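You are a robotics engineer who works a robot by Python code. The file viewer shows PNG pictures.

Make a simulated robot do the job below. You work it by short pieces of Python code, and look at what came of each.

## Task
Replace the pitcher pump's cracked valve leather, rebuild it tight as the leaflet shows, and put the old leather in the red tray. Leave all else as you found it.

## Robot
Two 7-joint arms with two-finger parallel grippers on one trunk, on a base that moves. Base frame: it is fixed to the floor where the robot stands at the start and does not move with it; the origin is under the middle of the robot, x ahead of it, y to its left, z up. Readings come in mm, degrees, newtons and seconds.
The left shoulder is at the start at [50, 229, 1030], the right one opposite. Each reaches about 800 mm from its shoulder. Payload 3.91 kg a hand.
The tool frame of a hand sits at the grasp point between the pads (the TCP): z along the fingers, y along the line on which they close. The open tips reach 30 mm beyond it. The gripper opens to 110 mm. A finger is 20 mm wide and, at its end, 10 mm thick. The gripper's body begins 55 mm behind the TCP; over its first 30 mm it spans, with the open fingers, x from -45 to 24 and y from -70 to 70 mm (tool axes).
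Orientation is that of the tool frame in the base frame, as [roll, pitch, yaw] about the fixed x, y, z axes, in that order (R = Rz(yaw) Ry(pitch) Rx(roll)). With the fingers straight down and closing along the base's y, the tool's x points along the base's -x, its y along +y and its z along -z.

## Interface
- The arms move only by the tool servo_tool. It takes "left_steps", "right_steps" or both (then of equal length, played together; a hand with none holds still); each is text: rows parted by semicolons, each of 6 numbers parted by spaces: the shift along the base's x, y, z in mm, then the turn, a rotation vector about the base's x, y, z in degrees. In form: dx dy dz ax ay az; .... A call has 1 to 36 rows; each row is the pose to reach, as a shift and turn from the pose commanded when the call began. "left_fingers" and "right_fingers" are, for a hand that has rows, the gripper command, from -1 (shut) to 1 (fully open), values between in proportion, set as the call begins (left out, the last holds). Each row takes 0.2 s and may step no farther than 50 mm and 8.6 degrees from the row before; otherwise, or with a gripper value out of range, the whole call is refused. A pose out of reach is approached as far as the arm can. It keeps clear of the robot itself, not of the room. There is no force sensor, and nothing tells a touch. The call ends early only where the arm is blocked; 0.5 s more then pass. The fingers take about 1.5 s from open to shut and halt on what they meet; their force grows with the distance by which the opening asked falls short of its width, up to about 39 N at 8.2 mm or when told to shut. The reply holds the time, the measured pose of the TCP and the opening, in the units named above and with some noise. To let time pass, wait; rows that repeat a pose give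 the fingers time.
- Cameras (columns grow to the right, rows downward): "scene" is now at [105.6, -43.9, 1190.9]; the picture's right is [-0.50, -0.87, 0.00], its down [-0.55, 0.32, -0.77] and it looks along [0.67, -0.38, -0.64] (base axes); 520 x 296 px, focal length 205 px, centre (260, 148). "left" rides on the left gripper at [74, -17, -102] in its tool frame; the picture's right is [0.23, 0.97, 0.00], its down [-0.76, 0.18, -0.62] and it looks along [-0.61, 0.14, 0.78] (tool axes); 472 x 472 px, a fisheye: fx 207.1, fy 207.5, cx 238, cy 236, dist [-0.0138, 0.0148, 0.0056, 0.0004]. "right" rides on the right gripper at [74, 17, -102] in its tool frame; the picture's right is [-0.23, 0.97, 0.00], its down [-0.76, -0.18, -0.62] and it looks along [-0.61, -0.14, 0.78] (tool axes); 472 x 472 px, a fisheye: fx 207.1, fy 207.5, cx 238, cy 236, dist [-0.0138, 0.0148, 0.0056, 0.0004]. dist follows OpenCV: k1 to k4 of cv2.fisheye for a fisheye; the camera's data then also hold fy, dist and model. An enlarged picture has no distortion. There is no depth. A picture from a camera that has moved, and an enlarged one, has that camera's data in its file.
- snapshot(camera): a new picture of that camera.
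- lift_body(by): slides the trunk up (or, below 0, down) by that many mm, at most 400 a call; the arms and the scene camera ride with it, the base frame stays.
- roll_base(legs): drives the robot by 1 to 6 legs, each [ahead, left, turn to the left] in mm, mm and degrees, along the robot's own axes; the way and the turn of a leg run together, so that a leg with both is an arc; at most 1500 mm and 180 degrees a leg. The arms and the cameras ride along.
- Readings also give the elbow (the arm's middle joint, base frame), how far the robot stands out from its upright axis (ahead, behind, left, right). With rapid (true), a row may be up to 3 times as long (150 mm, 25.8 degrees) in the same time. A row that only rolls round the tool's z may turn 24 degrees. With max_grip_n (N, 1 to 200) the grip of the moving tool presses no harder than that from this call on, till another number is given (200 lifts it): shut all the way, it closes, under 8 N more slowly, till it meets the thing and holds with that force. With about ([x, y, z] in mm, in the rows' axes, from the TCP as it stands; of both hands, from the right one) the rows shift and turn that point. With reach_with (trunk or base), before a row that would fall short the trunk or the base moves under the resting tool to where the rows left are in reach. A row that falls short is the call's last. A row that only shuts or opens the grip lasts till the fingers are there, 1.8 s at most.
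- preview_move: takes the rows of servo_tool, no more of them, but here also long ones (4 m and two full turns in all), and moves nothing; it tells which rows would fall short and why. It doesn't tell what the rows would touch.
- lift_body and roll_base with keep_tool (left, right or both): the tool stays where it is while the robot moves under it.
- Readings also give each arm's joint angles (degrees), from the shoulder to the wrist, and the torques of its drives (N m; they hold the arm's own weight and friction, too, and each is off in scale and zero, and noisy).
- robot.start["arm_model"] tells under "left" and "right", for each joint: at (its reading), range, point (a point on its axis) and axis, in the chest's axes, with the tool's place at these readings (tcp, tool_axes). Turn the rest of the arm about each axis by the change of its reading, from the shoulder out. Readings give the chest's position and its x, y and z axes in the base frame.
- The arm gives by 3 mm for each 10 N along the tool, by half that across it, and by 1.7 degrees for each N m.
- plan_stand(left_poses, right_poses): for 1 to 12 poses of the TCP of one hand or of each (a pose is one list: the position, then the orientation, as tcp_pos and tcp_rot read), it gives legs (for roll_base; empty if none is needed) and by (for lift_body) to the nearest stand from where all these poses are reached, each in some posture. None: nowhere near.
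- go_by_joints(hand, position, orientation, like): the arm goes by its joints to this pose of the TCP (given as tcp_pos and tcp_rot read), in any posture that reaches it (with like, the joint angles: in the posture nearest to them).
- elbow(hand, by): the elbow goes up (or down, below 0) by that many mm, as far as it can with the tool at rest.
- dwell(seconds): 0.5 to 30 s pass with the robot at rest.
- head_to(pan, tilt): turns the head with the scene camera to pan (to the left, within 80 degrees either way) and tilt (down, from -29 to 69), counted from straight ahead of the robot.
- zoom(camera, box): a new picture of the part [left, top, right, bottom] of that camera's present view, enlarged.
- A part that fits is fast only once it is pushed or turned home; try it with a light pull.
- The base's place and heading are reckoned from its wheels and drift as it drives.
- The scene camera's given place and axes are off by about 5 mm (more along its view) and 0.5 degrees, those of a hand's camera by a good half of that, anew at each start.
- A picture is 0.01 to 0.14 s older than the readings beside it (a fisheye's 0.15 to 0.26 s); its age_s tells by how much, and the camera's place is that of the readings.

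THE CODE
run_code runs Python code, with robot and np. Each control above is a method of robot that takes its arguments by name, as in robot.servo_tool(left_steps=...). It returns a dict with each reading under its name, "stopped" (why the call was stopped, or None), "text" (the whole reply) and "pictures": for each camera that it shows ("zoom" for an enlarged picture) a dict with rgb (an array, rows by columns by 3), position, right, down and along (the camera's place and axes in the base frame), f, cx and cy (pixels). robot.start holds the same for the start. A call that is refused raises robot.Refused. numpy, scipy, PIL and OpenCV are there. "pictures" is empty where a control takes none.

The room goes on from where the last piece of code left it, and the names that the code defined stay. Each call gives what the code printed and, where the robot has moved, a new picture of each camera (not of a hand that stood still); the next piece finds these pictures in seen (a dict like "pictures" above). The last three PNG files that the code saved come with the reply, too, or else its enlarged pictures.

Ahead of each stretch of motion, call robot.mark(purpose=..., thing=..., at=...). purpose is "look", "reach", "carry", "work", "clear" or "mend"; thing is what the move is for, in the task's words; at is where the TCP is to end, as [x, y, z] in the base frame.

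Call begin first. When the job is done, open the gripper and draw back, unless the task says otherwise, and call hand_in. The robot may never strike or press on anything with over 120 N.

Request:
begin()

```text
The code runs in /workdir/runs/start0.
time_s: 0.0
left_tcp_pos: [409.8, -71.0, 945.8]
left_tcp_rot: [180.0, 0.0, 180.0]
left_width: 110.2
left_joint angles: [84.9, -2.7, -64.2, 83.6, 81.3, -115.2, 83.2]
left_joint torques: [13.15, -1.25, 5.41, 1.04, -0.04, -0.02, 0.02]
left_elbow: [358.5, 197.0, 1010.9]
right_tcp_pos: [364.1, -451.1, 1009.6]
right_tcp_rot: [-180.0, 0.1, 179.9]
right_width: 109.9
right_joint angles: [-2.6, 112.4, 15.5, 100.6, 114.5, -97.4, 15.9]
right_joint torques: [6.19, 9.93, 6.08, -2.68, 0.09, -0.11, -0.1]
right_elbow: [74.4, -516.0, 1152.9]
trunk travel left (down, up): [-250.0, 253.0]
robot x, y, heading: [-3.5, -0.5, 0.1]
stands out: [455.0, 295.0, 295.0, 580.0]
chest position: [-0.5, 0.3, 1030.3]
chest axes: [[1.0, 0.0, 0.0], [0.0, 1.0, 0.0], [0.0, 0.0, 1.0]]
head pan, tilt: [-29.9, 39.6]
at 0 s; pictures: scene, right, left
```

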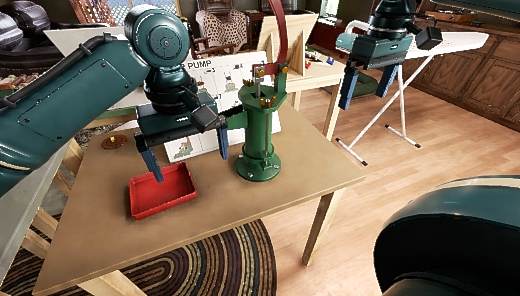

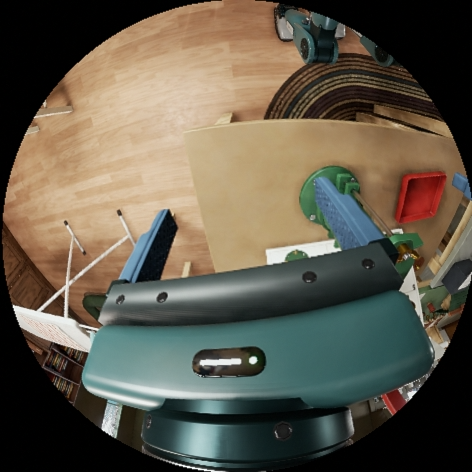

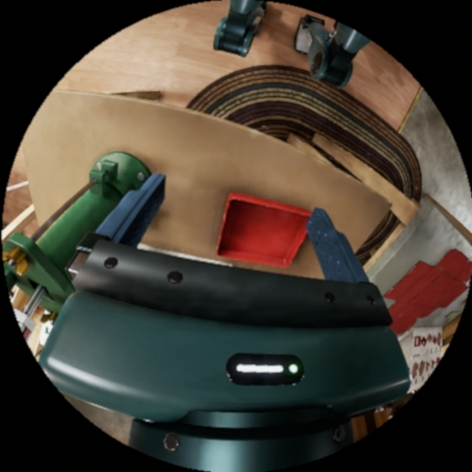

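```python
import numpy as np, cv2
from PIL import Image
print(robot.start.keys())
print(robot.start['arm_model'])
def Z(cam, box, name):
    r = robot.zoom(camera=cam, box=box)
    p = r['pictures']['zoom']
    Image.fromarray(p['rgb']).save(name)
    return p
z1=Z('scene',[160,40,280,170],'a.png')
z2=Z('scene',[215,0,315,110],'b.png')
z3=Z('scene',[215,90,315,190],'c.png')
print({k:(v if k!='rgb' else v.shape) for k,v in z1.items()})
```

```text
dict_keys(['stopped', 'text', 'time_s', 'left_tcp_pos', 'left_tcp_rot', 'left_width', 'left_joint angles', 'left_joint torques', 'left_elbow', 'right_tcp_pos', 'right_tcp_rot', 'right_width', 'right_joint angles', 'right_joint torques', 'right_elbow', 'trunk travel left (down, up)', 'robot x, y, heading', 'stands out', 'chest position', 'chest axes', 'head pan, tilt', 'pictures', 'arm_model'])
{'left': {'at': [84.93, -2.69, -64.17, 83.63, 81.33, -115.17, 83.23], 'range': [[-66.0, 170.0], [-23.0, 147.0], [-147.0, 147.0], [2.0, 144.0], [-164.0, 164.0], [-115.0, 115.0], [-172.0, 172.0]], 'point': [[50.0, 164.6, 0.0], [50.0, 229.0, 0.0], [142.5, 224.6, -8.2], [358.4, 196.5, -18.6], [388.4, 111.2, 19.5], [410.2, -72.1, 106.2], [410.2, -72.1, 51.2]], 'axis': [[0.0, -1.0, 0.0], [0.0884, 0.0, 0.9961], [-0.995, 0.047, 0.0883], [-0.0999, -0.4352, -0.8948], [-0.1069, 0.8988, -0.4252], [-0.993, -0.1182, -0.0002], [-0.0002, -0.0001, 1.0]], 'slides': [False, False, False, False, False, False, False], 'tcp': [410.2, -72.1, -83.8], 'tool_axes': [[-1.0, -0.0002, -0.0002], [-0.0002, 1.0, 0.0001], [0.0002, 0.0001, -1.0]]}, 'right': {'at': [-2.6, 112.41, 15.52, 100.64, 114.54, -97.44, 15.85], 'range': [[-66.0, 170.0], [-23.0, 147.0], [-147.0, 147.0], [2.0, 144.0], [-164.0, 164.0], [-115.0, 115.0], [-172.0, 172.0]], 'point': [[50.0, -164.6, 0.0], [50.0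, -229.0, 0.0], [51.6, -315.0, 35.4], [74.8, -513.6, 122.1], [170.3, -505.3, 142.8], [364.9, -450.0, 169.3], [364.9, -450.0, 114.3]], 'axis': [[0.0, -1.0, 0.0], [-0.999, 0.0, 0.0454], [0.0173, -0.9245, 0.3808], [-0.227, 0.3673, 0.902], [0.9538, 0.271, 0.1297], [0.2733, -0.9619, 0.0], [0.0001, 0.0, -1.0]], 'slides': [False, False, False, False, False, False, False], 'tcp': [364.9, -450.0, -20.7], 'tool_axes': [[-1.0, -0.0001, -0.0001], [-0.0001, 1.0, 0.0], [0.0001, 0.0, -1.0]]}}
{'position': array([ 105.6,  -43.9, 1190.9]), 'right': array([-0.4988, -0.8667,  0.    ]), 'down': array([-0.5526,  0.3181, -0.7704]), 'along': array([ 0.6677, -0.3843, -0.6376]), 'f': 467.0, 'cx': 351.1, 'cy': 245.9, 'age_s': 0.069, 'rgb': (296, 520, 3)}
at 0 s; pictures: a.png, b.png, c.png
```

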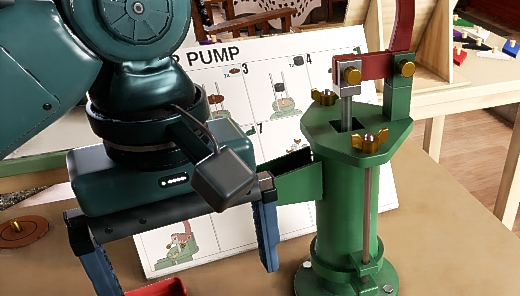

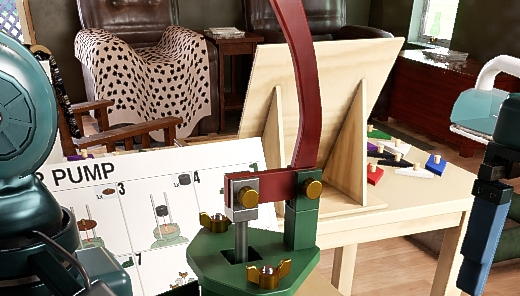

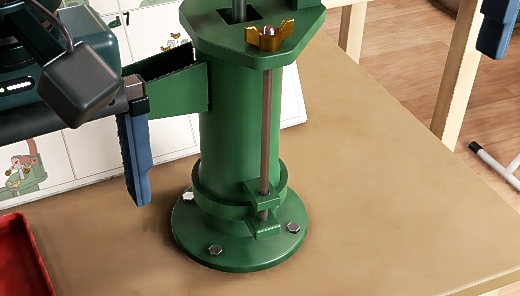

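```python
z1=Z('scene',[85,115,145,165],'a.png')
z2=Z('scene',[235,55,305,125],'b.png')
z3=Z('left',[0,130,180,330],'c.png')
```

```text
at 0 s; pictures: a.png, b.png, c.png
```

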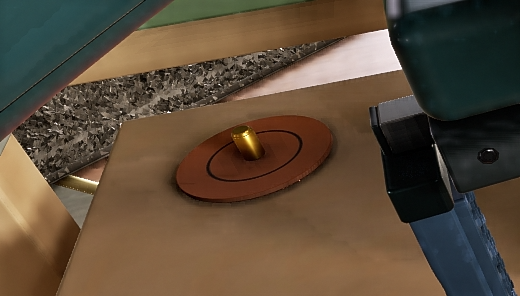

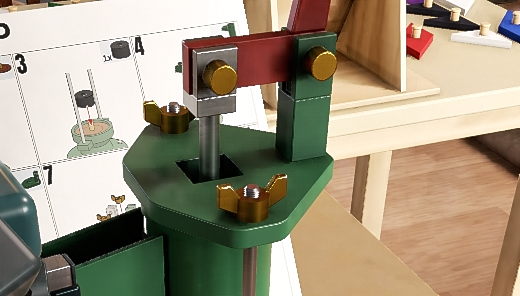

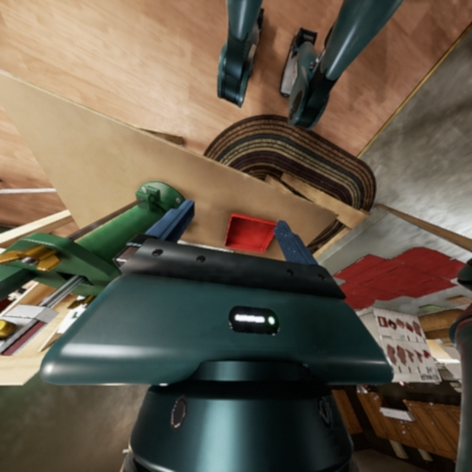

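```python
from scipy.spatial.transform import Rotation as Rot
from scipy.optimize import least_squares
np.set_printoptions(precision=1, suppress=True)
def ray(p,u,v):
    if 'dist' in p and p.get('dist') is not None:
        K=np.array([[p['f'],0,p['cx']],[0,p.get('fy',p['f']),p['cy']],[0,0,1.]])
        x=(u-p['cx'])/p['f']; y=(v-p['cy'])/p.get('fy',p['f'])
        td=np.hypot(x,y); th=td; k=p['dist']
        for i in range(20):
            th=td/(1+k[0]*th**2+k[1]*th**4+k[2]*th**6+k[3]*th**8)
        s=np.sin(th)/td if td>1e-9 else 1
        d=np.array([x*s,y*s,np.cos(th)])
    else:
        d=np.array([(u-p['cx'])/p['f'],(v-p['cy'])/p['f'],1.])
    w=d[0]*np.array(p['right'])+d[1]*np.array(p['down'])+d[2]*np.array(p['along'])
    return np.array(p['position'],float), w/np.linalg.norm(w)
def proj(p,X):
    X=np.array(X,float)-np.array(p['position'])
    x,y,z=X@np.array(p['right']),X@np.array(p['down']),X@np.array(p['along'])
    if 'dist' in p and p.get('dist') is not None:
        r=np.hypot(x,y); th=np.arctan2(r,z); k=p['dist']
        td=th*(1+k[0]*th**2+k[1]*th**4+k[2]*th**6+k[3]*th**8)
        return np.stack([p['cx']+p['f']*td*x/r, p['cy']+p.get('fy',p['f'])*td*y/r],-1)
    return np.stack([p['cx']+p['f']*x/z,p['cy']+p['f']*y/z],-1)
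def tri(*obs):
    A=np.zeros((3,3));b=np.zeros(3);rs=[]
    for p,u,v in obs:
        o,d=ray(p,u,v);M=np.eye(3)-np.outer(d,d);A+=M;b+=M@o;rs.append((o,M))
    X=np.linalg.solve(A,b)
    return X,[round(float(np.linalg.norm(M@(X-o))),1) for o,M in rs]
def onz(p,u,v,z):
    o,d=ray(p,u,v);return o+d*(z-o[2])/d[2]
S0=robot.start['pictures']
print({k:(v if k!='rgb' else v.shape) for k,v in S0['left'].items()})
for c in ['left','right','scene']:
    im=Image.fromarray(S0[c]['rgb']); im=im.resize((im.width*2,im.height*2),Image.LANCZOS); im.save(c+'.png')
```

```text
{'position': array([ 338.5,  -89.1, 1049.8]), 'right': array([-0.2,  1. ,  0. ]), 'down': array([0.8, 0.2, 0.6]), 'along': array([ 0.6,  0.1, -0.8]), 'f': 207.1, 'cx': 238.0, 'cy': 236.0, 'fy': 207.5, 'dist': array([-0.,  0.,  0.,  0.]), 'model': 'fisheye', 'age_s': 0.159, 'rgb': (472, 472, 3)}
at 0 s; pictures: left.png, right.png, scene.png
```

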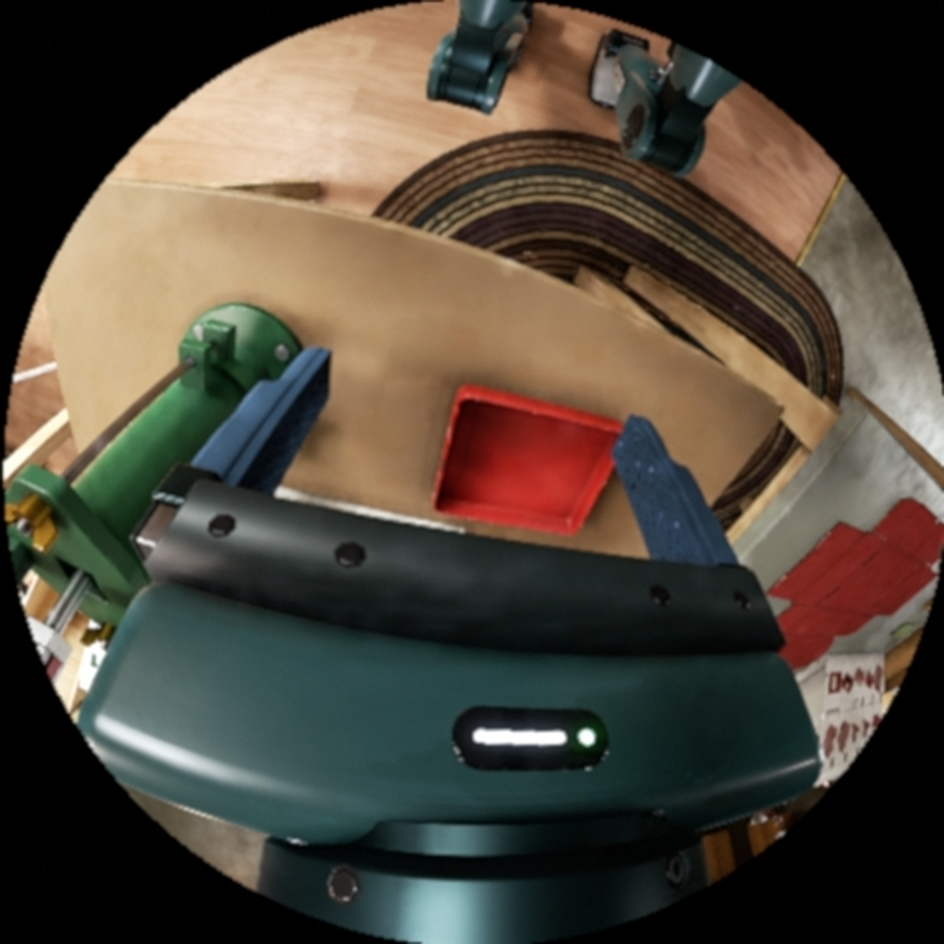

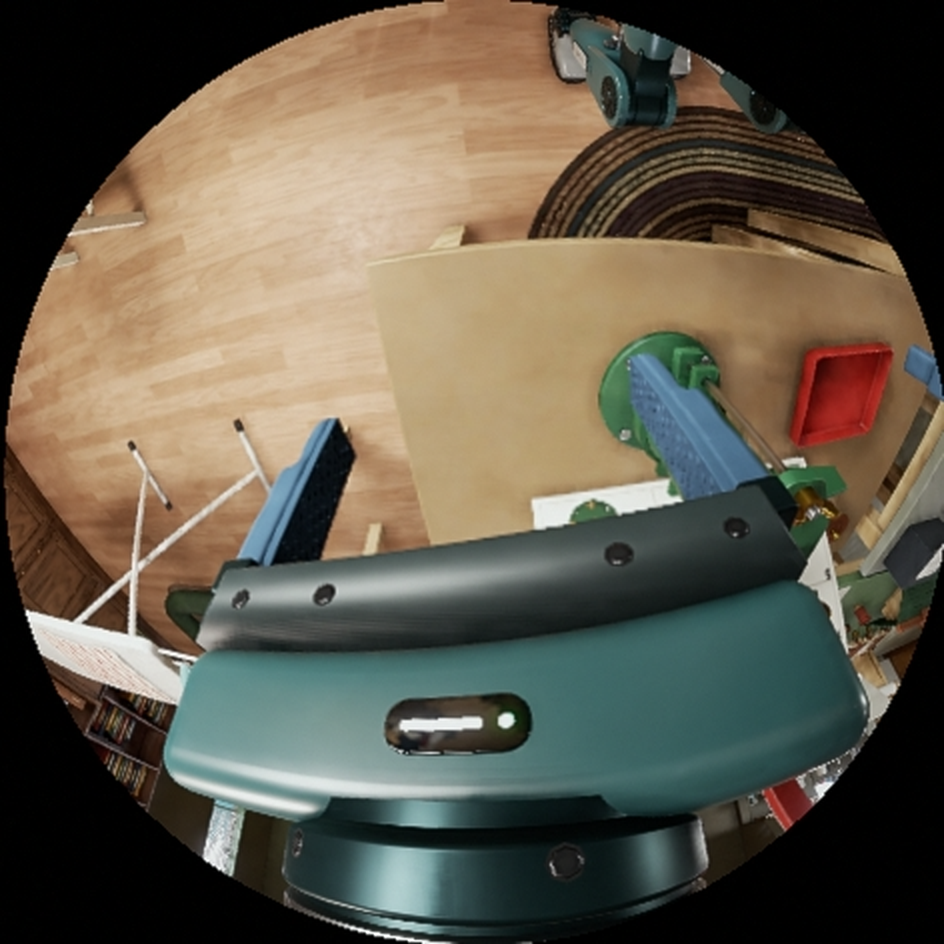

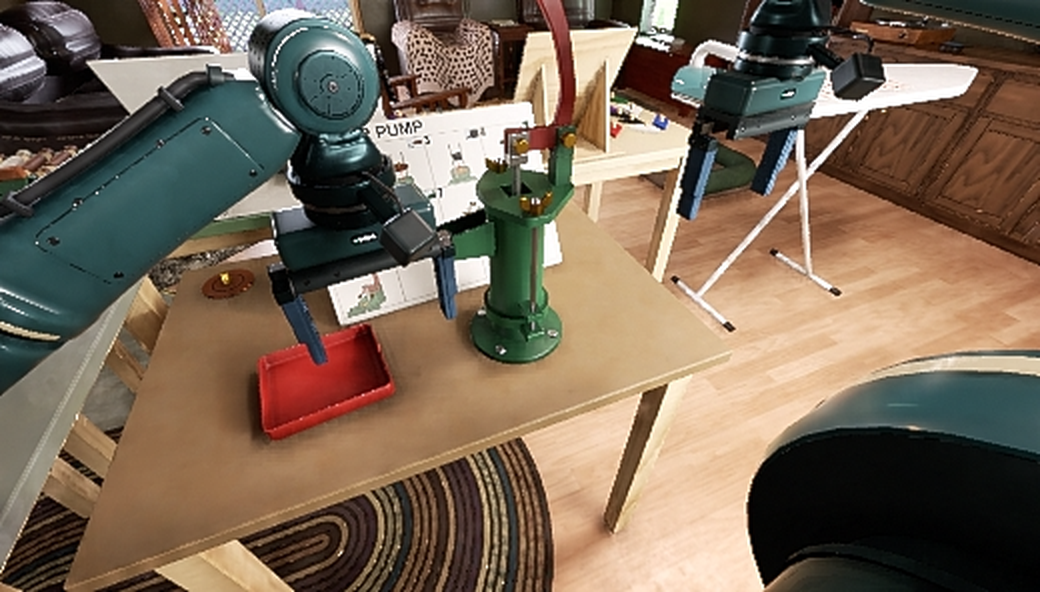

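```python
sc,L0,R0=S0['scene'],S0['left'],S0['right']
h=lambda p,u,v:(p,u/2-.25,v/2-.25)
print('table near right corner',tri(h(sc,730,352),h(R0,367,264)))
print('table near left corner',tri(h(sc,66,586),h(L0,783,406)))
print('tray rim near right',tri(h(sc,396,385),h(L0,463,386),h(R0,806,349)))
print('tray rim far right',tri(h(sc,372,324),h(L0,434,510),h(R0,793,445)))
print('near wing nut',tri(h(sc,537,198),h(L0,15,512),h(R0,818,515)))
print('bolt',tri(h(sc,500,348),h(L0,282,352)))
for z in [700,720,740]:
    print(z,[onz(*h(sc,u,v),z) for u,v in [(730,352),(66,586),(228,284),(517,333),(342,324),(563,263),(183,271)]])
```

```text
table near right corner (array([ 326.7, -550.7,  710.3]), [2.3, 2.3])
table near left corner (array([424.1, 263.1, 735.7]), [1.5, 1.5])
tray rim near right (array([497.6, -69.9, 731.3]), [7.3, 6.4, 6.2])
tray rim far right (array([631.6, -70.7, 742.8]), [5.3, 6.8, 3.7])
near wing nut (array([ 463.5, -270.8,  982.1]), [1.3, 3.6, 2.5])
bolt (array([ 494. , -229.3,  732. ]), [2.5, 2.5])
700 [array([ 329.4, -562.6,  700. ]), array([450.7, 288.8, 700. ]), array([937.1, 135.2, 700. ]), array([ 538.5, -286.2,  700. ]), array([709.4, -33.8, 700. ]), array([ 670.4, -471.1,  700. ]), array([1031.7,  213.3,  700. ])]
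720 [array([ 320.3, -541.5,  720. ]), array([436.6, 275.2, 720. ]), array([903.2, 127.9, 720. ]), array([ 520.9, -276.4,  720. ]), array([684.8, -34.2, 720. ]), array([ 647.4, -453.7,  720. ]), array([993.9, 202.9, 720. ])]
740 [array([ 311.2, -520.4,  740. ]), array([422.5, 261.6, 740. ]), array([869.3, 120.6, 740. ]), array([ 503.3, -266.5,  740. ]), array([660.2, -34.6, 740. ]), array([ 624.3, -436.3,  740. ]), array([956.2, 192.4, 740. ])]
at 0 s; pictures: none, as the robot has not moved
```

```python
state={}
def upd(r):
    for k,v in r.items():
        if k not in('pictures','text'): state[k]=v
    return r
upd(robot.start)
def Rm(rpy): return Rot.from_euler('xyz',rpy,degrees=True)
def pose(hand): return np.array(state[hand+'_tcp_pos'],float), Rm(state[hand+'_tcp_rot'])
def fmt(rows): return '; '.join(' '.join('%.2f'%x for x in r) for r in rows)
def show(r=None):
    for k in ['time_s','stopped','left_tcp_pos','left_tcp_rot','left_width','right_tcp_pos','right_tcp_rot','right_width','left_joint angles','right_joint angles','left_elbow','right_elbow','chest position','robot x, y, heading']:
        print(k,state.get(k))
n=8
s=(1-np.cos(np.pi*np.arange(1,n+1)/n))/2
rows=[[0,250*t,30*t,0,0,0] for t in s]
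print(robot.preview_move(left_steps=fmt(rows))['text'])
robot.mark(purpose='look',thing='leaflet',at=[410,179,976])
r=upd(robot.servo_tool(left_steps=fmt(rows)))
print(r['text'])
z1=Z('scene',[150,45,290,165],'a.png')
```

```text
every row is in reach
time_s: 2.1
left_tcp_pos: [409.5, 177.5, 975.5]
left_tcp_rot: [-179.9, 0.0, 180.0]
left_width: 110.2
left_joint angles: [104.4, 45.3, -82.1, 108.7, 105.8, -103.6, 66.1]
left_joint torques: [11.77, -2.29, 5.32, -1.94, 0.14, -0.06, -0.04]
left_elbow: [275.4, 435.0, 1091.0]
right_tcp_pos: [364.0, -451.1, 1009.1]
right_tcp_rot: [-180.0, 0.1, 179.9]
right_width: 109.9
right_joint angles: [-2.6, 112.4, 15.6, 100.6, 114.6, -97.5, 15.8]
right_joint torques: [6.05, 10.8, 6.35, -3.04, 0.18, -0.18, -0.12]
right_elbow: [74.8, -513.3, 1153.8]
left joints allow a turn about the tool's z of: [240.0, -110.0]
trunk travel left (down, up): [-250.0, 253.0]
robot x, y, heading: [-3.5, -0.5, 0.1]
stands out: [455.0, 295.0, 498.0, 580.0]
chest position: [-0.4, 0.3, 1028.8]
chest axes: [[1.0, 0.0, 0.0001], [0.0, 1.0, 0.0001], [-0.0001, -0.0001, 1.0]]
head pan, tilt: [-29.9, 39.6]
at 2 s; pictures: scene, left, a.png
```

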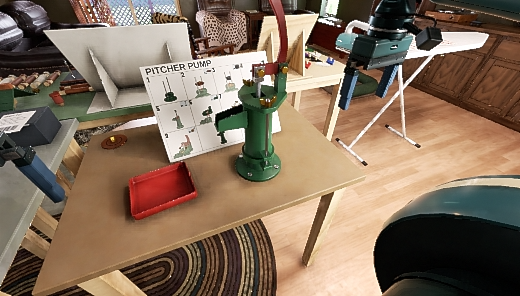

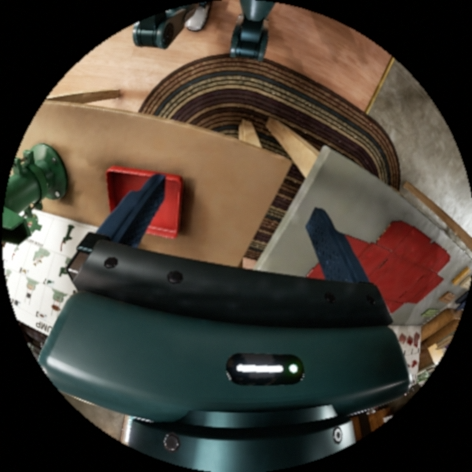

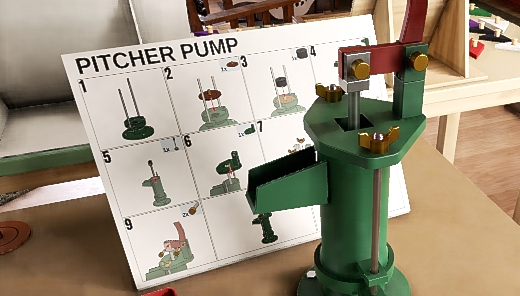

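```python
z1=Z('scene',[145,68,205,103],'a.png')
z2=Z('scene',[200,55,260,92],'b.png')
z3=Z('scene',[155,100,225,135],'c.png')
```

```text
at 2 s; pictures: a.png, b.png, c.png
```

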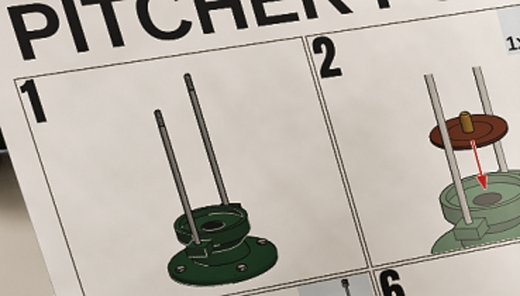

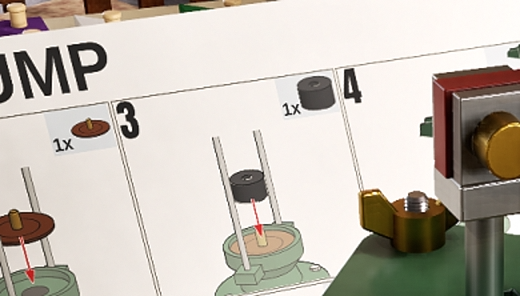

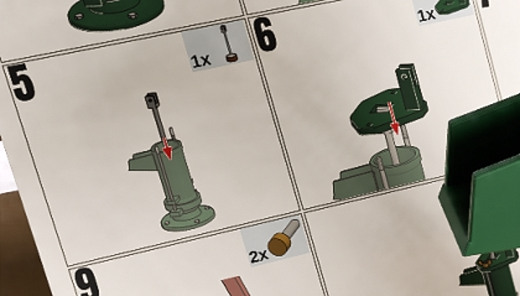

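```python
z1=Z('scene',[160,130,240,165],'a.png')
z2=Z('scene',[205,88,265,125],'b.png')
z3=Z('left',[0,205,110,335],'c.png')
```

```text
at 2 s; pictures: a.png, b.png, c.png
```

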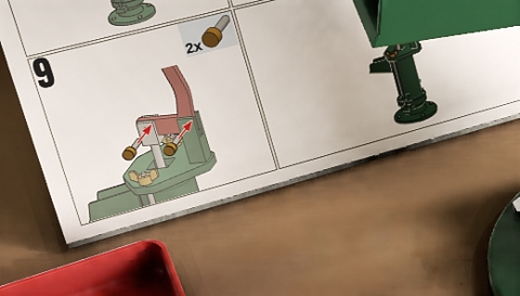

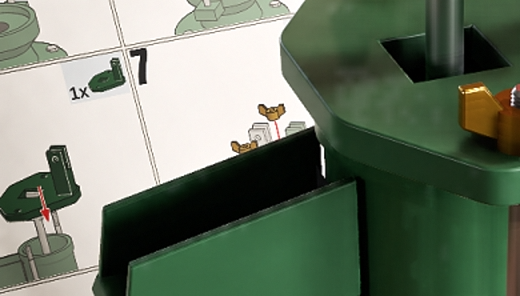

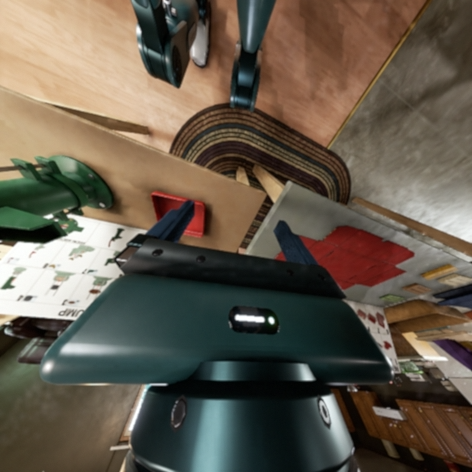

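```python
def ZZ(cam,box,name=None,scale=2):
    p=robot.zoom(camera=cam,box=[int(round(b)) for b in box])['pictures']['zoom']
    if name:
        im=Image.fromarray(p['rgb']); im=im.resize((im.width*scale,im.height*scale),Image.BICUBIC); im.save(name)
    return p
sA=ZZ('scene',[220,58,306,107],'a.png')
sB=ZZ('scene',[208,92,294,141],'b.png')
sC=ZZ('scene',[215,136,301,185],'c.png')
print(sA['f'],sA['cx'],sA['cy'])
```

```text
1239.0 241.9 543.7
at 2 s; pictures: a.png, b.png, c.png
```

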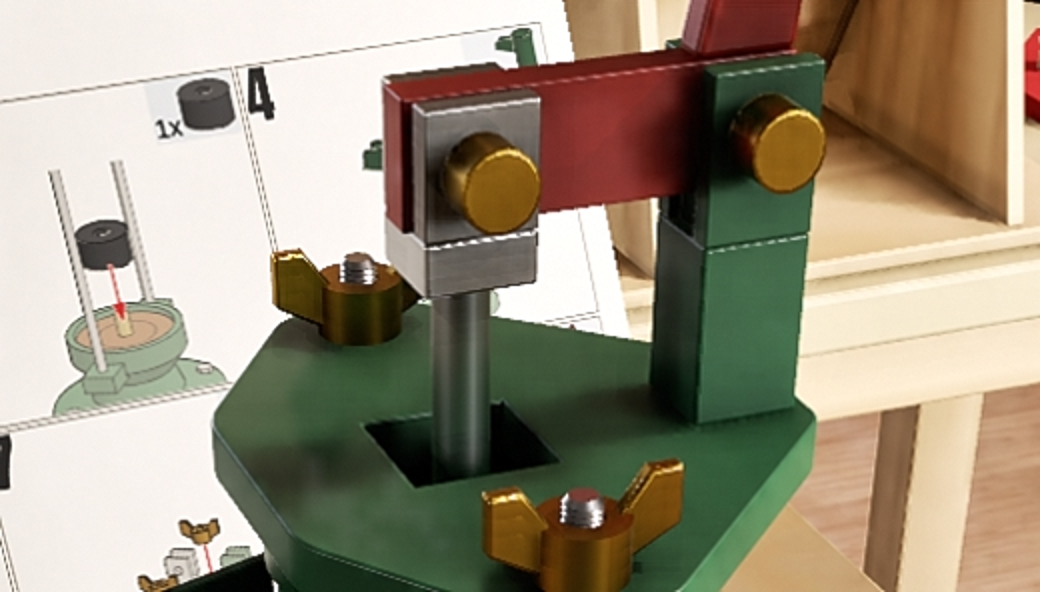

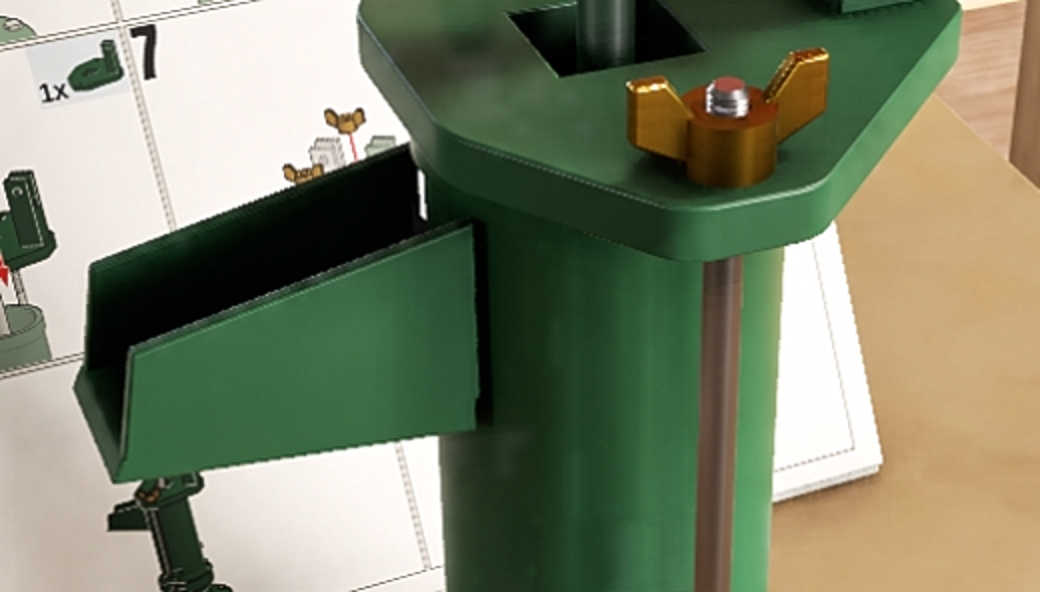

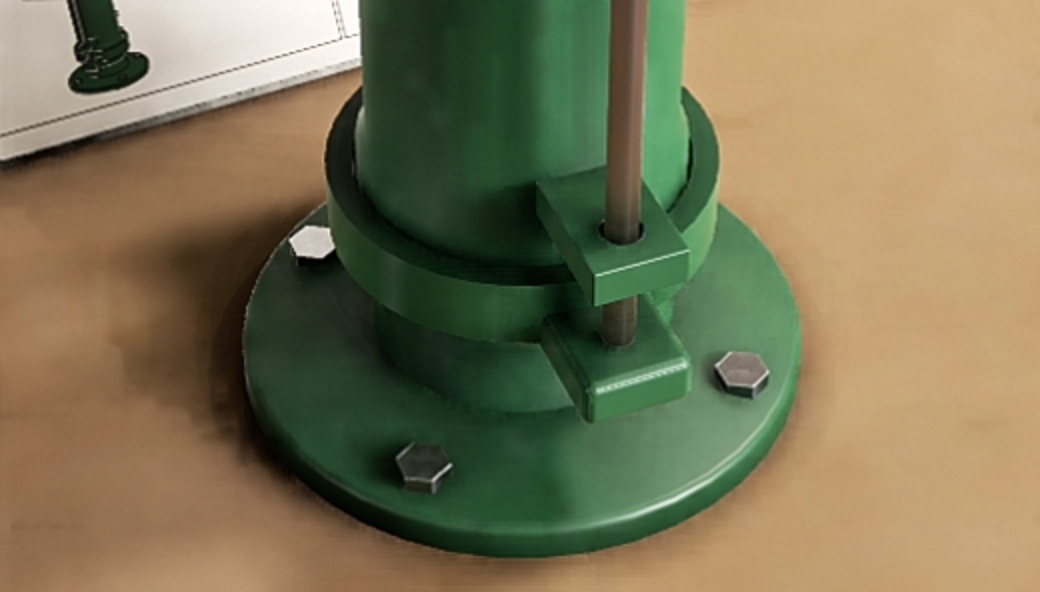

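```python
rA=ZZ('right',[290,155,370,235],'a.png')
rB=ZZ('right',[370,210,450,290],'b.png')
lA=ZZ('left',[10,135,90,215],'c.png')
for p in (rA,rB,lA): print({k:(v if k!='rgb' else v.shape) for k,v in p.items()})
```

```text
{'position': array([ 290.7, -433.1, 1110.7]), 'right': array([0.2, 1. , 0. ]), 'down': array([ 0.8, -0.2,  0.6]), 'along': array([ 0.6, -0.1, -0.8]), 'f': 880.4, 'cx': -226.4, 'cy': 451.8, 'age_s': 0.166, 'rgb': (472, 472, 3)}
{'position': array([ 290.7, -433.1, 1110.7]), 'right': array([0.2, 1. , 0. ]), 'down': array([ 0.8, -0.2,  0.6]), 'along': array([ 0.6, -0.1, -0.8]), 'f': 509.6, 'cx': -379.9, 'cy': 178.2, 'age_s': 0.166, 'rgb': (472, 472, 3)}
{'position': array([ 337.2,  159.5, 1078.7]), 'right': array([-0.2,  1. , -0. ]), 'down': array([0.8, 0.2, 0.6]), 'along': array([ 0.6,  0.1, -0.8]), 'f': 233.6, 'cx': 500.8, 'cy': 500.8, 'age_s': 0.188, 'rgb': (472, 472, 3)}
at 2 s; pictures: a.png, b.png, c.png
```

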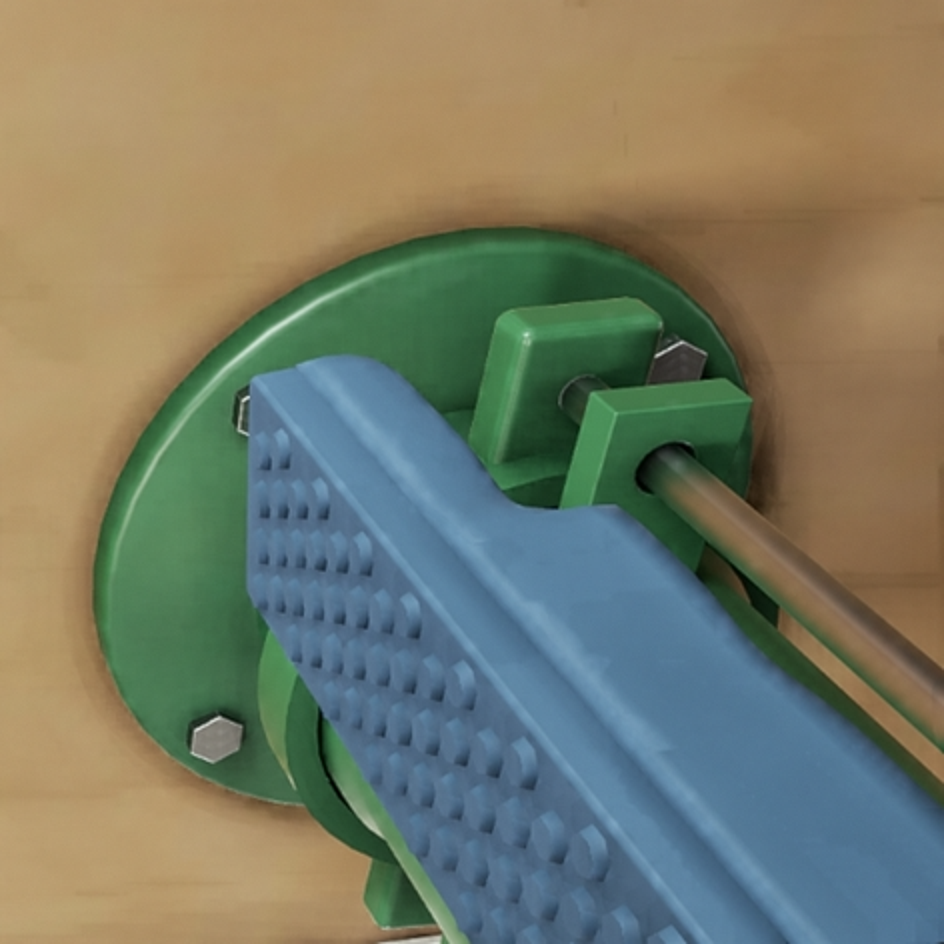

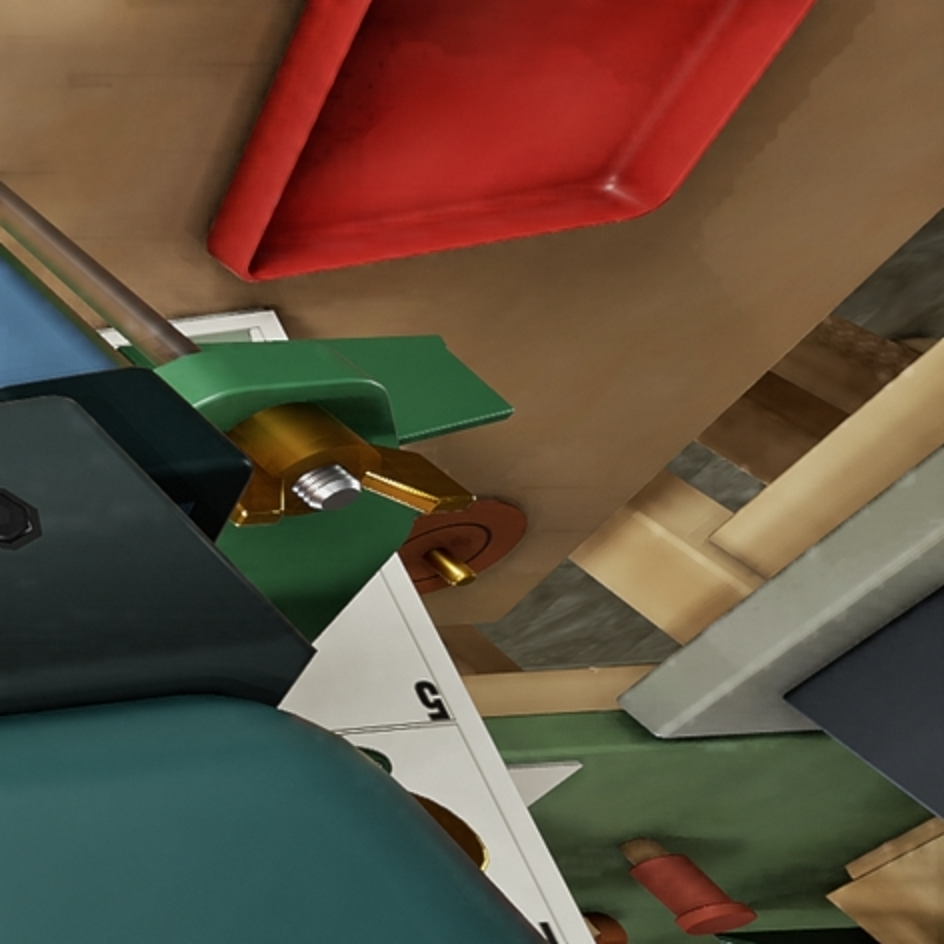

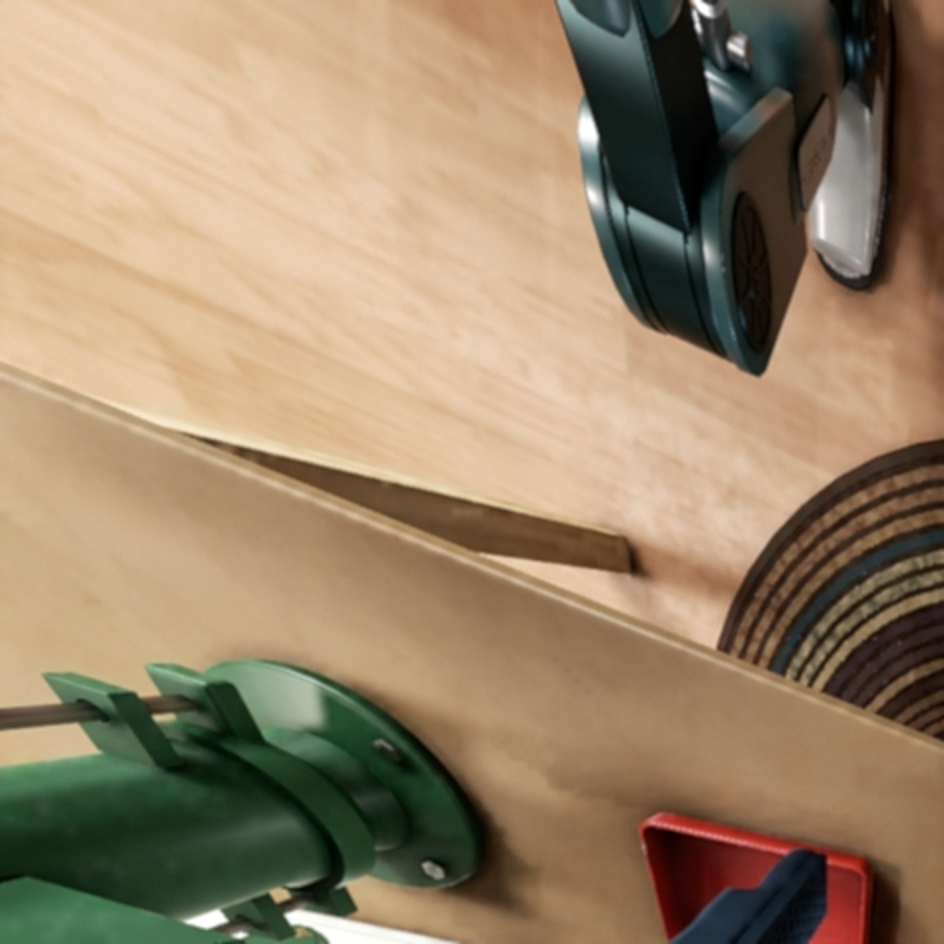

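```python
print('near rod top',tri(h(sA,582,496),h(rB,340,499)))
print('lug -y',tri(h(sC,690,250),h(rA,611,416)))
print('lug +y',tri(h(sC,594,276),h(rA,751,401)))
print('bolt FL',tri(h(sC,423,463),h(rA,679,360),h(lA,387,748)))
print('bolt BL',tri(h(sC,311,242),h(lA,433,870)))
sD=ZZ('scene',[72,118,158,167],'a.png')
lB=ZZ('left',[60,215,110,265],'b.png')
r=robot.snapshot(camera='scene'); print(r['text'])
print('hole',[onz(*h(sA,u,v),970) for u,v in [(364,425),(503,402),(558,461),(417,487),(699,421),(795,407)]])
print(onz(*h(sA,357,259),989))
```

```text
near rod top (array([ 465. , -271.2,  982.4]), [1.4, 1.4])
lug -y (array([ 453. , -280.2,  814.7]), [2.3, 2.3])
lug +y (array([ 455.8, -256.8,  814.9]), [2.1, 2.1])
bolt FL (array([ 489.4, -226.3,  734.3]), [3.5, 1.7, 2.7])
bolt BL (array([ 583.3, -243.8,  728.4]), [1.0, 1.0])
taken
hole [array([ 533.4, -261.6,  970. ]), array([ 528.8, -292. ,  970. ]), array([ 499.2, -287.5,  970. ]), array([ 503.2, -257.5,  970. ]), array([ 500.6, -322.4,  970. ]), array([ 496.3, -343.5,  970. ])]
[ 569.9 -279.8  989. ]
at 2 s; pictures: a.png, b.png
```

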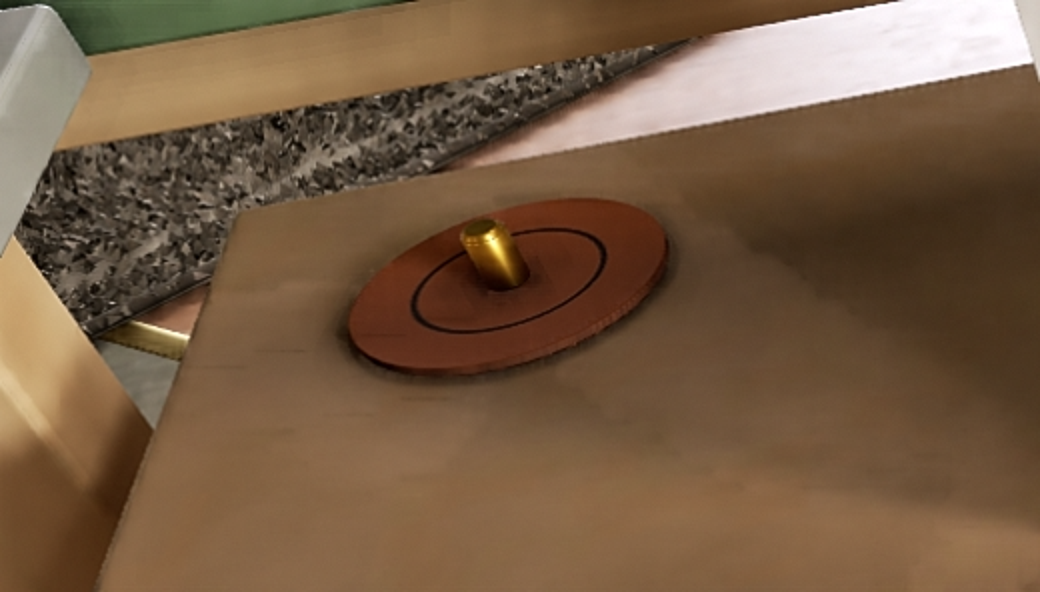

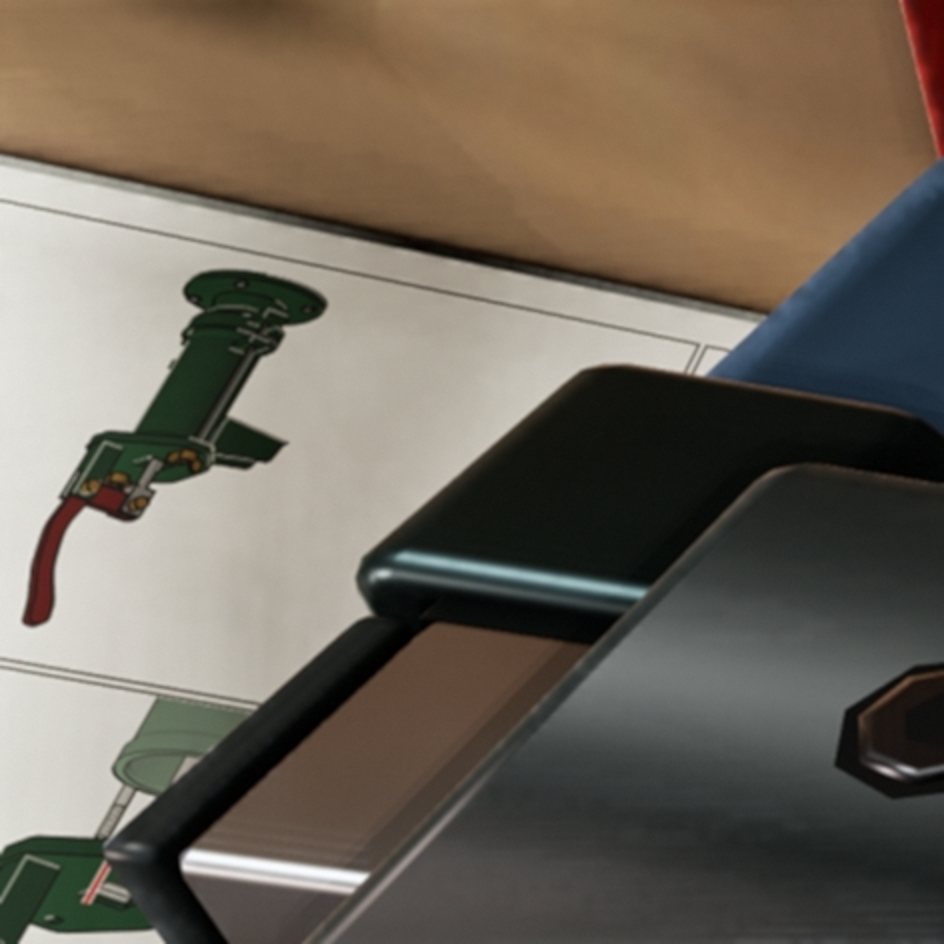

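```python
lC=ZZ('left',[20,240,40,260],'a.png'); print(lC['f'],lC['cx'],lC['cy'])
lD=ZZ('left',[30,225,70,265],'b.png'); print(lD['f'],lD['cx'],lD['cy'])
im=Image.fromarray(seen['left']['rgb']).crop((0,190,130,340)).rotate(180).resize((780,900),Image.BICUBIC); im.save('c.png')
print('new leather stud top',tri(h(sD,485,233),h(rB,462,576)))
```

```text
1478.7 2549.4 75.0
926.2 1449.5 173.0
new leather stud top (array([874.1, 119.4, 751.7]), [3.3, 3.3])
at 2 s; pictures: a.png, b.png, c.png
```

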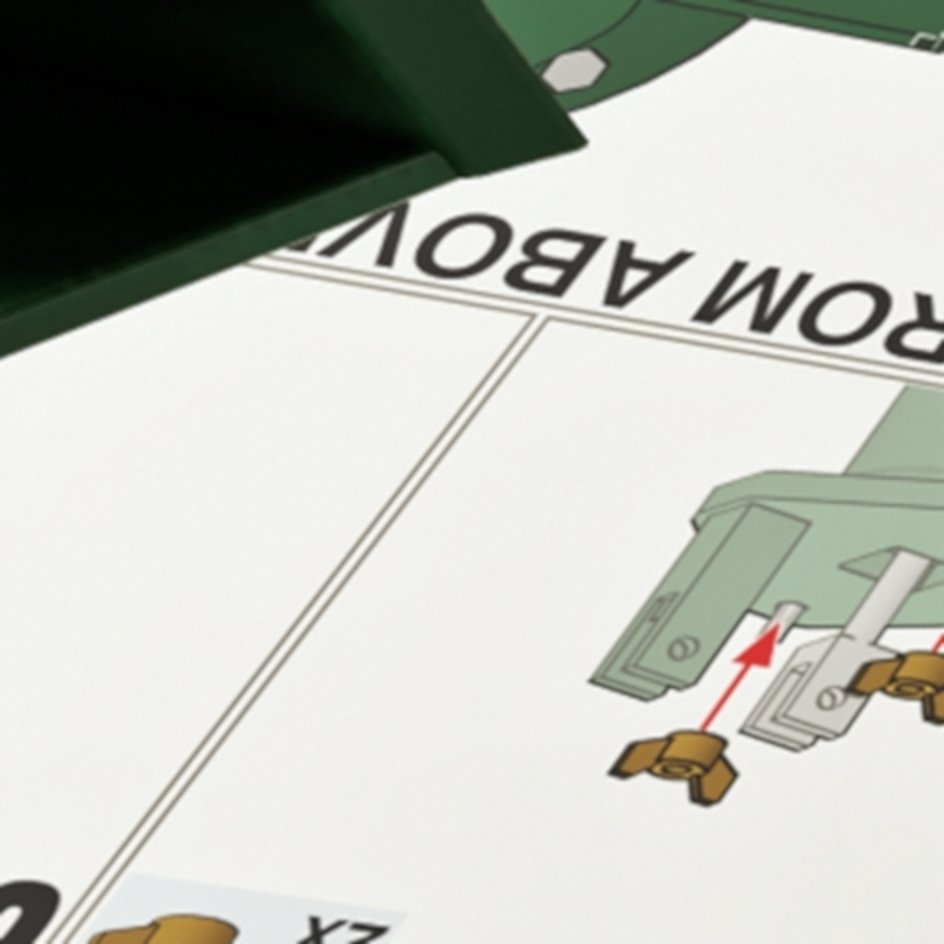

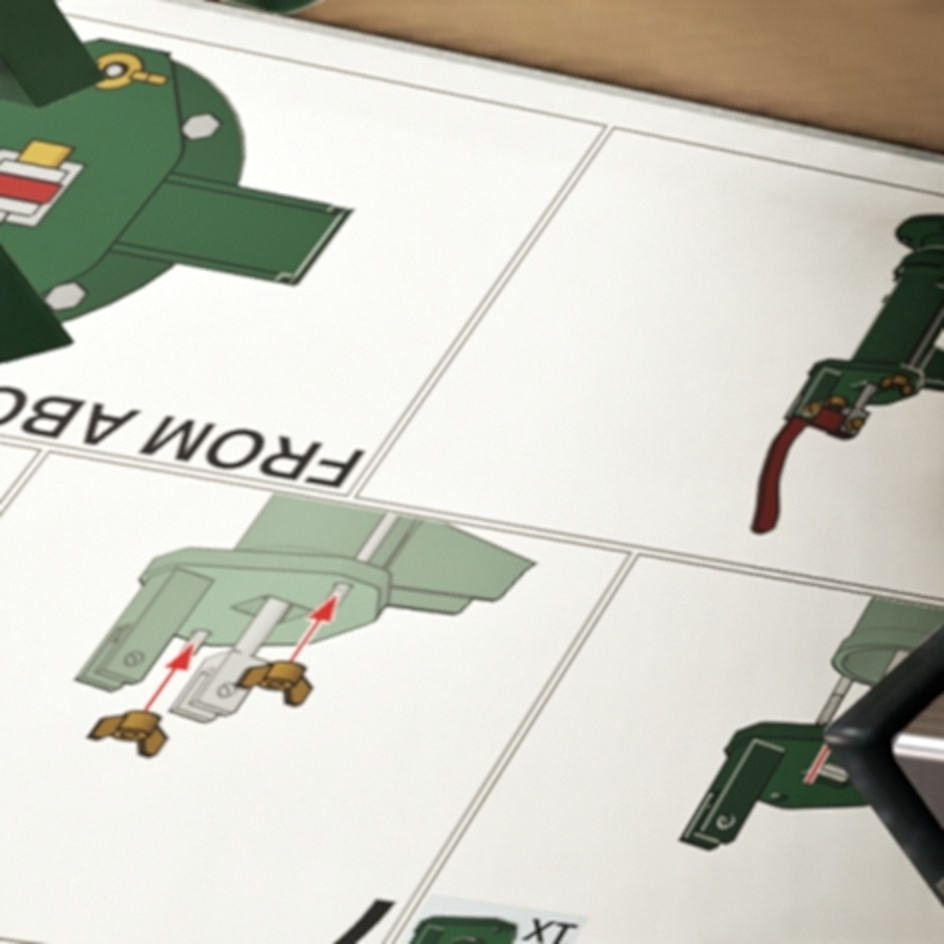

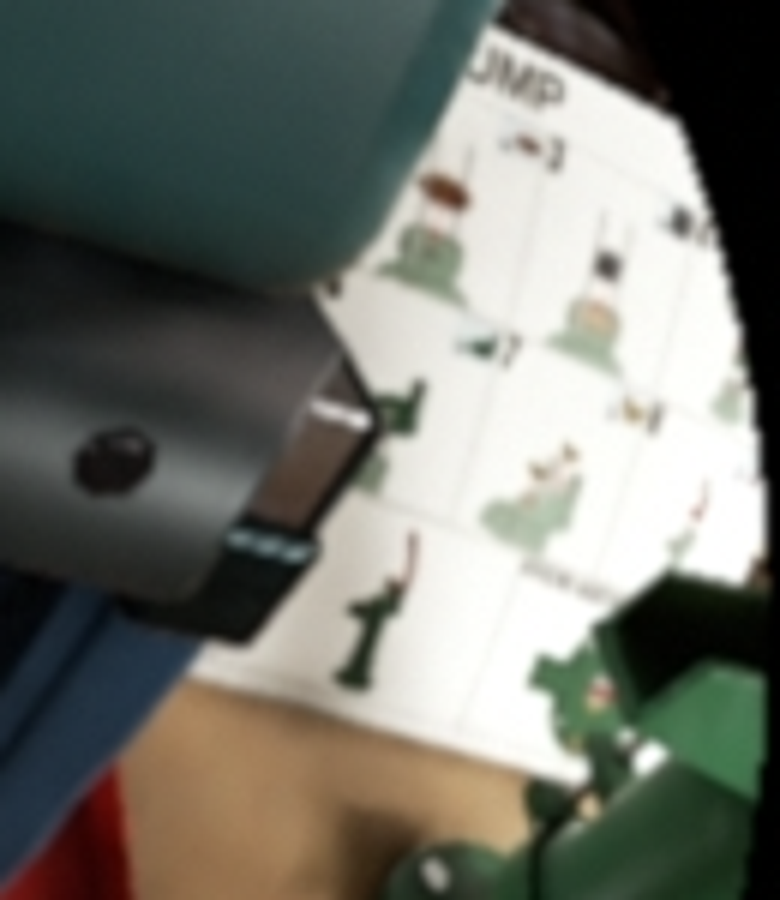

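```python
AM=robot.start['arm_model']
def fk(hand,q,full=False):
    m=AM[hand]; R=np.eye(3); t=np.zeros(3); pts=[]; axs=[]
    for i in range(7):
        p=np.array(m['point'][i]); a=np.array(m['axis'][i]); a=a/np.linalg.norm(a)
        pts.append(R@p+t); axs.append(R@a)
        Ri=Rot.from_rotvec(a*np.radians(q[i]-m['at'][i])).as_matrix()
        t=R@(p-Ri@p)+t; R=R@Ri
    P=R@np.array(m['tcp'])+t; A=R@np.array(m['tool_axes']).T
    return (P,A,pts,axs) if full else (P,A)
def chestT(b):  # b=(x,y,yaw,z)
    return np.array([b[0],b[1],b[3]],float), Rot.from_euler('z',b[2],degrees=True).as_matrix()
def ik(hand,P,A,b,seeds=None,n=8):
    c,Rc=chestT(b); Pl=Rc.T@(np.array(P)-c); Al=Rc.T@A
    rg=np.array(AM[hand]['range']); mid=rg.mean(1); hw=(rg[:,1]-rg[:,0])/2
    def f(q):
        p,a=fk(hand,q)
        return np.r_[(p-Pl),200*Rot.from_matrix(a@Al.T).as_rotvec(),1.0*((q-mid)/hw)**4]
    out=[]; rs=np.random.RandomState(0)
    for s in (seeds if seeds is not None else [np.clip(AM[hand]['at'],rg[:,0]+1,rg[:,1]-1)]+[mid+hw*rs.uniform(-.8,.8,7) for i in range(n)]):
        r=least_squares(f,np.clip(s,rg[:,0]+.1,rg[:,1]-.1),bounds=(rg[:,0],rg[:,1]),max_nfev=60)
        e=np.linalg.norm(r.fun[:6]); mg=np.min(hw-np.abs(r.x-mid))
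        out.append((e>1,-mg,e,r.x))
    out.sort(key=lambda o:(o[0],o[1] if not o[0] else o[2]))
    return out
print(fk('left',state['left_joint angles'])[0]+state['chest position'],state['left_tcp_pos'])
C=np.array([520,-278,0.]); TH=-8.
def Rp(): return Rot.from_euler('z',TH,degrees=True).as_matrix()
def W(x,y,z): return C+Rp()@np.array([x,y,z],float)
def Wi(P): return Rp().T@(np.array(P,float)-C)
def axes(zd,xd,pump=True):
    z=np.array(zd,float); z/=np.linalg.norm(z); x=np.array(xd,float); x-=z*(x@z); x/=np.linalg.norm(x)
    A=np.stack([x,np.cross(z,x),z],1)
    return Rp()@A if pump else A
sd=lambda a:np.sin(np.radians(a)); cd=lambda a:np.cos(np.radians(a))
def tip(P,A,d=25): return (np.array(P)-A[:,2]*d,A)
DOWN=axes([0,0,-1],[-1,0,0])
keys={'L pinA':('left',)+tip(W(-24,0,1033),axes([0,-sd(45),-cd(45)],[-1,0,0])),
'L pin down':('left',)+tip(W(-100,130,733),DOWN),
'L leather':('left',)+tip(W(0,0,795),axes([0,-1,-1],[0,0,1])),
'L newleather':('left',)+tip([878,121,738],axes([1,-.1,-1],[0,0,1],False)),
'L tray':('left',)+tip([560,20,745],axes([1,-1,-1.41],[0,0,1],False)),
'R pinB':('right',)+tip(W(-24,-56,1033),axes([0,sd(68),-cd(68)],[-1,0,0])),
'R handle':('right',)+tip(W(0,-65,1100),axes([1,0,0],[0,0,-1])),
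'R handle down':('right',)+tip(W(-20,-250,733),DOWN),
'R nut far':('right',)+tip(W(55,0,980),DOWN),
'R plunger up':('right',)+tip(W(0,0,1180),DOWN),
'R cap down':('right',)+tip(W(40,-170,770),DOWN),}
for b in [(100,0,-25,1180),(110,-30,-25,1150)]:
    print(b)
    for k,(hd,P,A) in keys.items():
        o=ik(hd,P,A,b,n=4)[0]; print('  ',k,'err %.1f margin %.0f'%(o[2],-o[1]),o[3].round())
```

```text
[409.4 178.2 975.2] [409.5, 177.5, 975.5]
(100, 0, -25, 1180)
   L pinA err 0.0 margin 42 [ 76.  24. -72. 102.  78. -59.  91.]
   L pin down err 0.0 margin 37 [ 58.  18. -96.  95.  58. -78.  99.]
   L leather err 0.0 margin 44 [  57.   21.  -85.   80. -106.   35.  -20.]
   L newleather err 0.0 margin 49 [  56.   42.  -86.   51.   31.  -28. -110.]
   L tray err 0.0 margin 28 [ 37.  62. -90. 116.  -9. -40. -99.]
   R pinB err 0.0 margin 21 [ 55.  37. -40.  73. 123. -94.  15.]
   R handle err 0.0 margin 10 [ 20.  36. -29. 134.  -5. -49.  44.]
   R handle down err 0.0 margin 8 [ 78. -15. 118.  55.  81.  58. 122.]
   R nut far err 0.0 margin 28 [  97.   14. -100.   68.  -80.   85. -144.]
   R plunger up err 0.0 margin 18 [ 124.   16. -105.   71.  -58.   97. -145.]
   R cap down err 0.0 margin 5 [ 53. -18.  46.  50. 135.  87. 145.]
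(110, -30, -25, 1150)
   L pinA err 0.0 margin 35 [ 80.  30. -72. 109.  82. -60.  95.]
   L pin down err 0.0 margin 36 [ 62.  24. -98. 106.  60. -79. 104.]
   L leather err 0.0 margin 50 [  57.   27.  -83.   92. -110.   38.  -13.]
   L newleather err 0.0 margin 61 [  57.   50.  -86.   63.   31.  -31. -111.]
   L tray err 0.0 margin 21 [ 38.  71. -90. 123.  -9. -39. -99.]
   R pinB err 0.0 margin 24 [ 54.  37. -36.  82. 122. -91.  23.]
   R handle err 0.0 margin 5 [-58. 138.  43. 139. -13. -74. 125.]
   R handle down err 0.0 margin 6 [ 44. -17.  45.  69. 140.  94. 131.]
   R nut far err 0.0 margin 29 [ 102.   13. -101.   71.  -76.   86. -140.]
   R plunger up err 0.0 margin 16 [ 129.   13. -105.   70.  -53.   99. -142.]
   R cap down err 0.0 margin 12 [  76.   28.  -98.   63.  -95.   72. -160.]
at 2 s; pictures: none, as the robot has not moved
```

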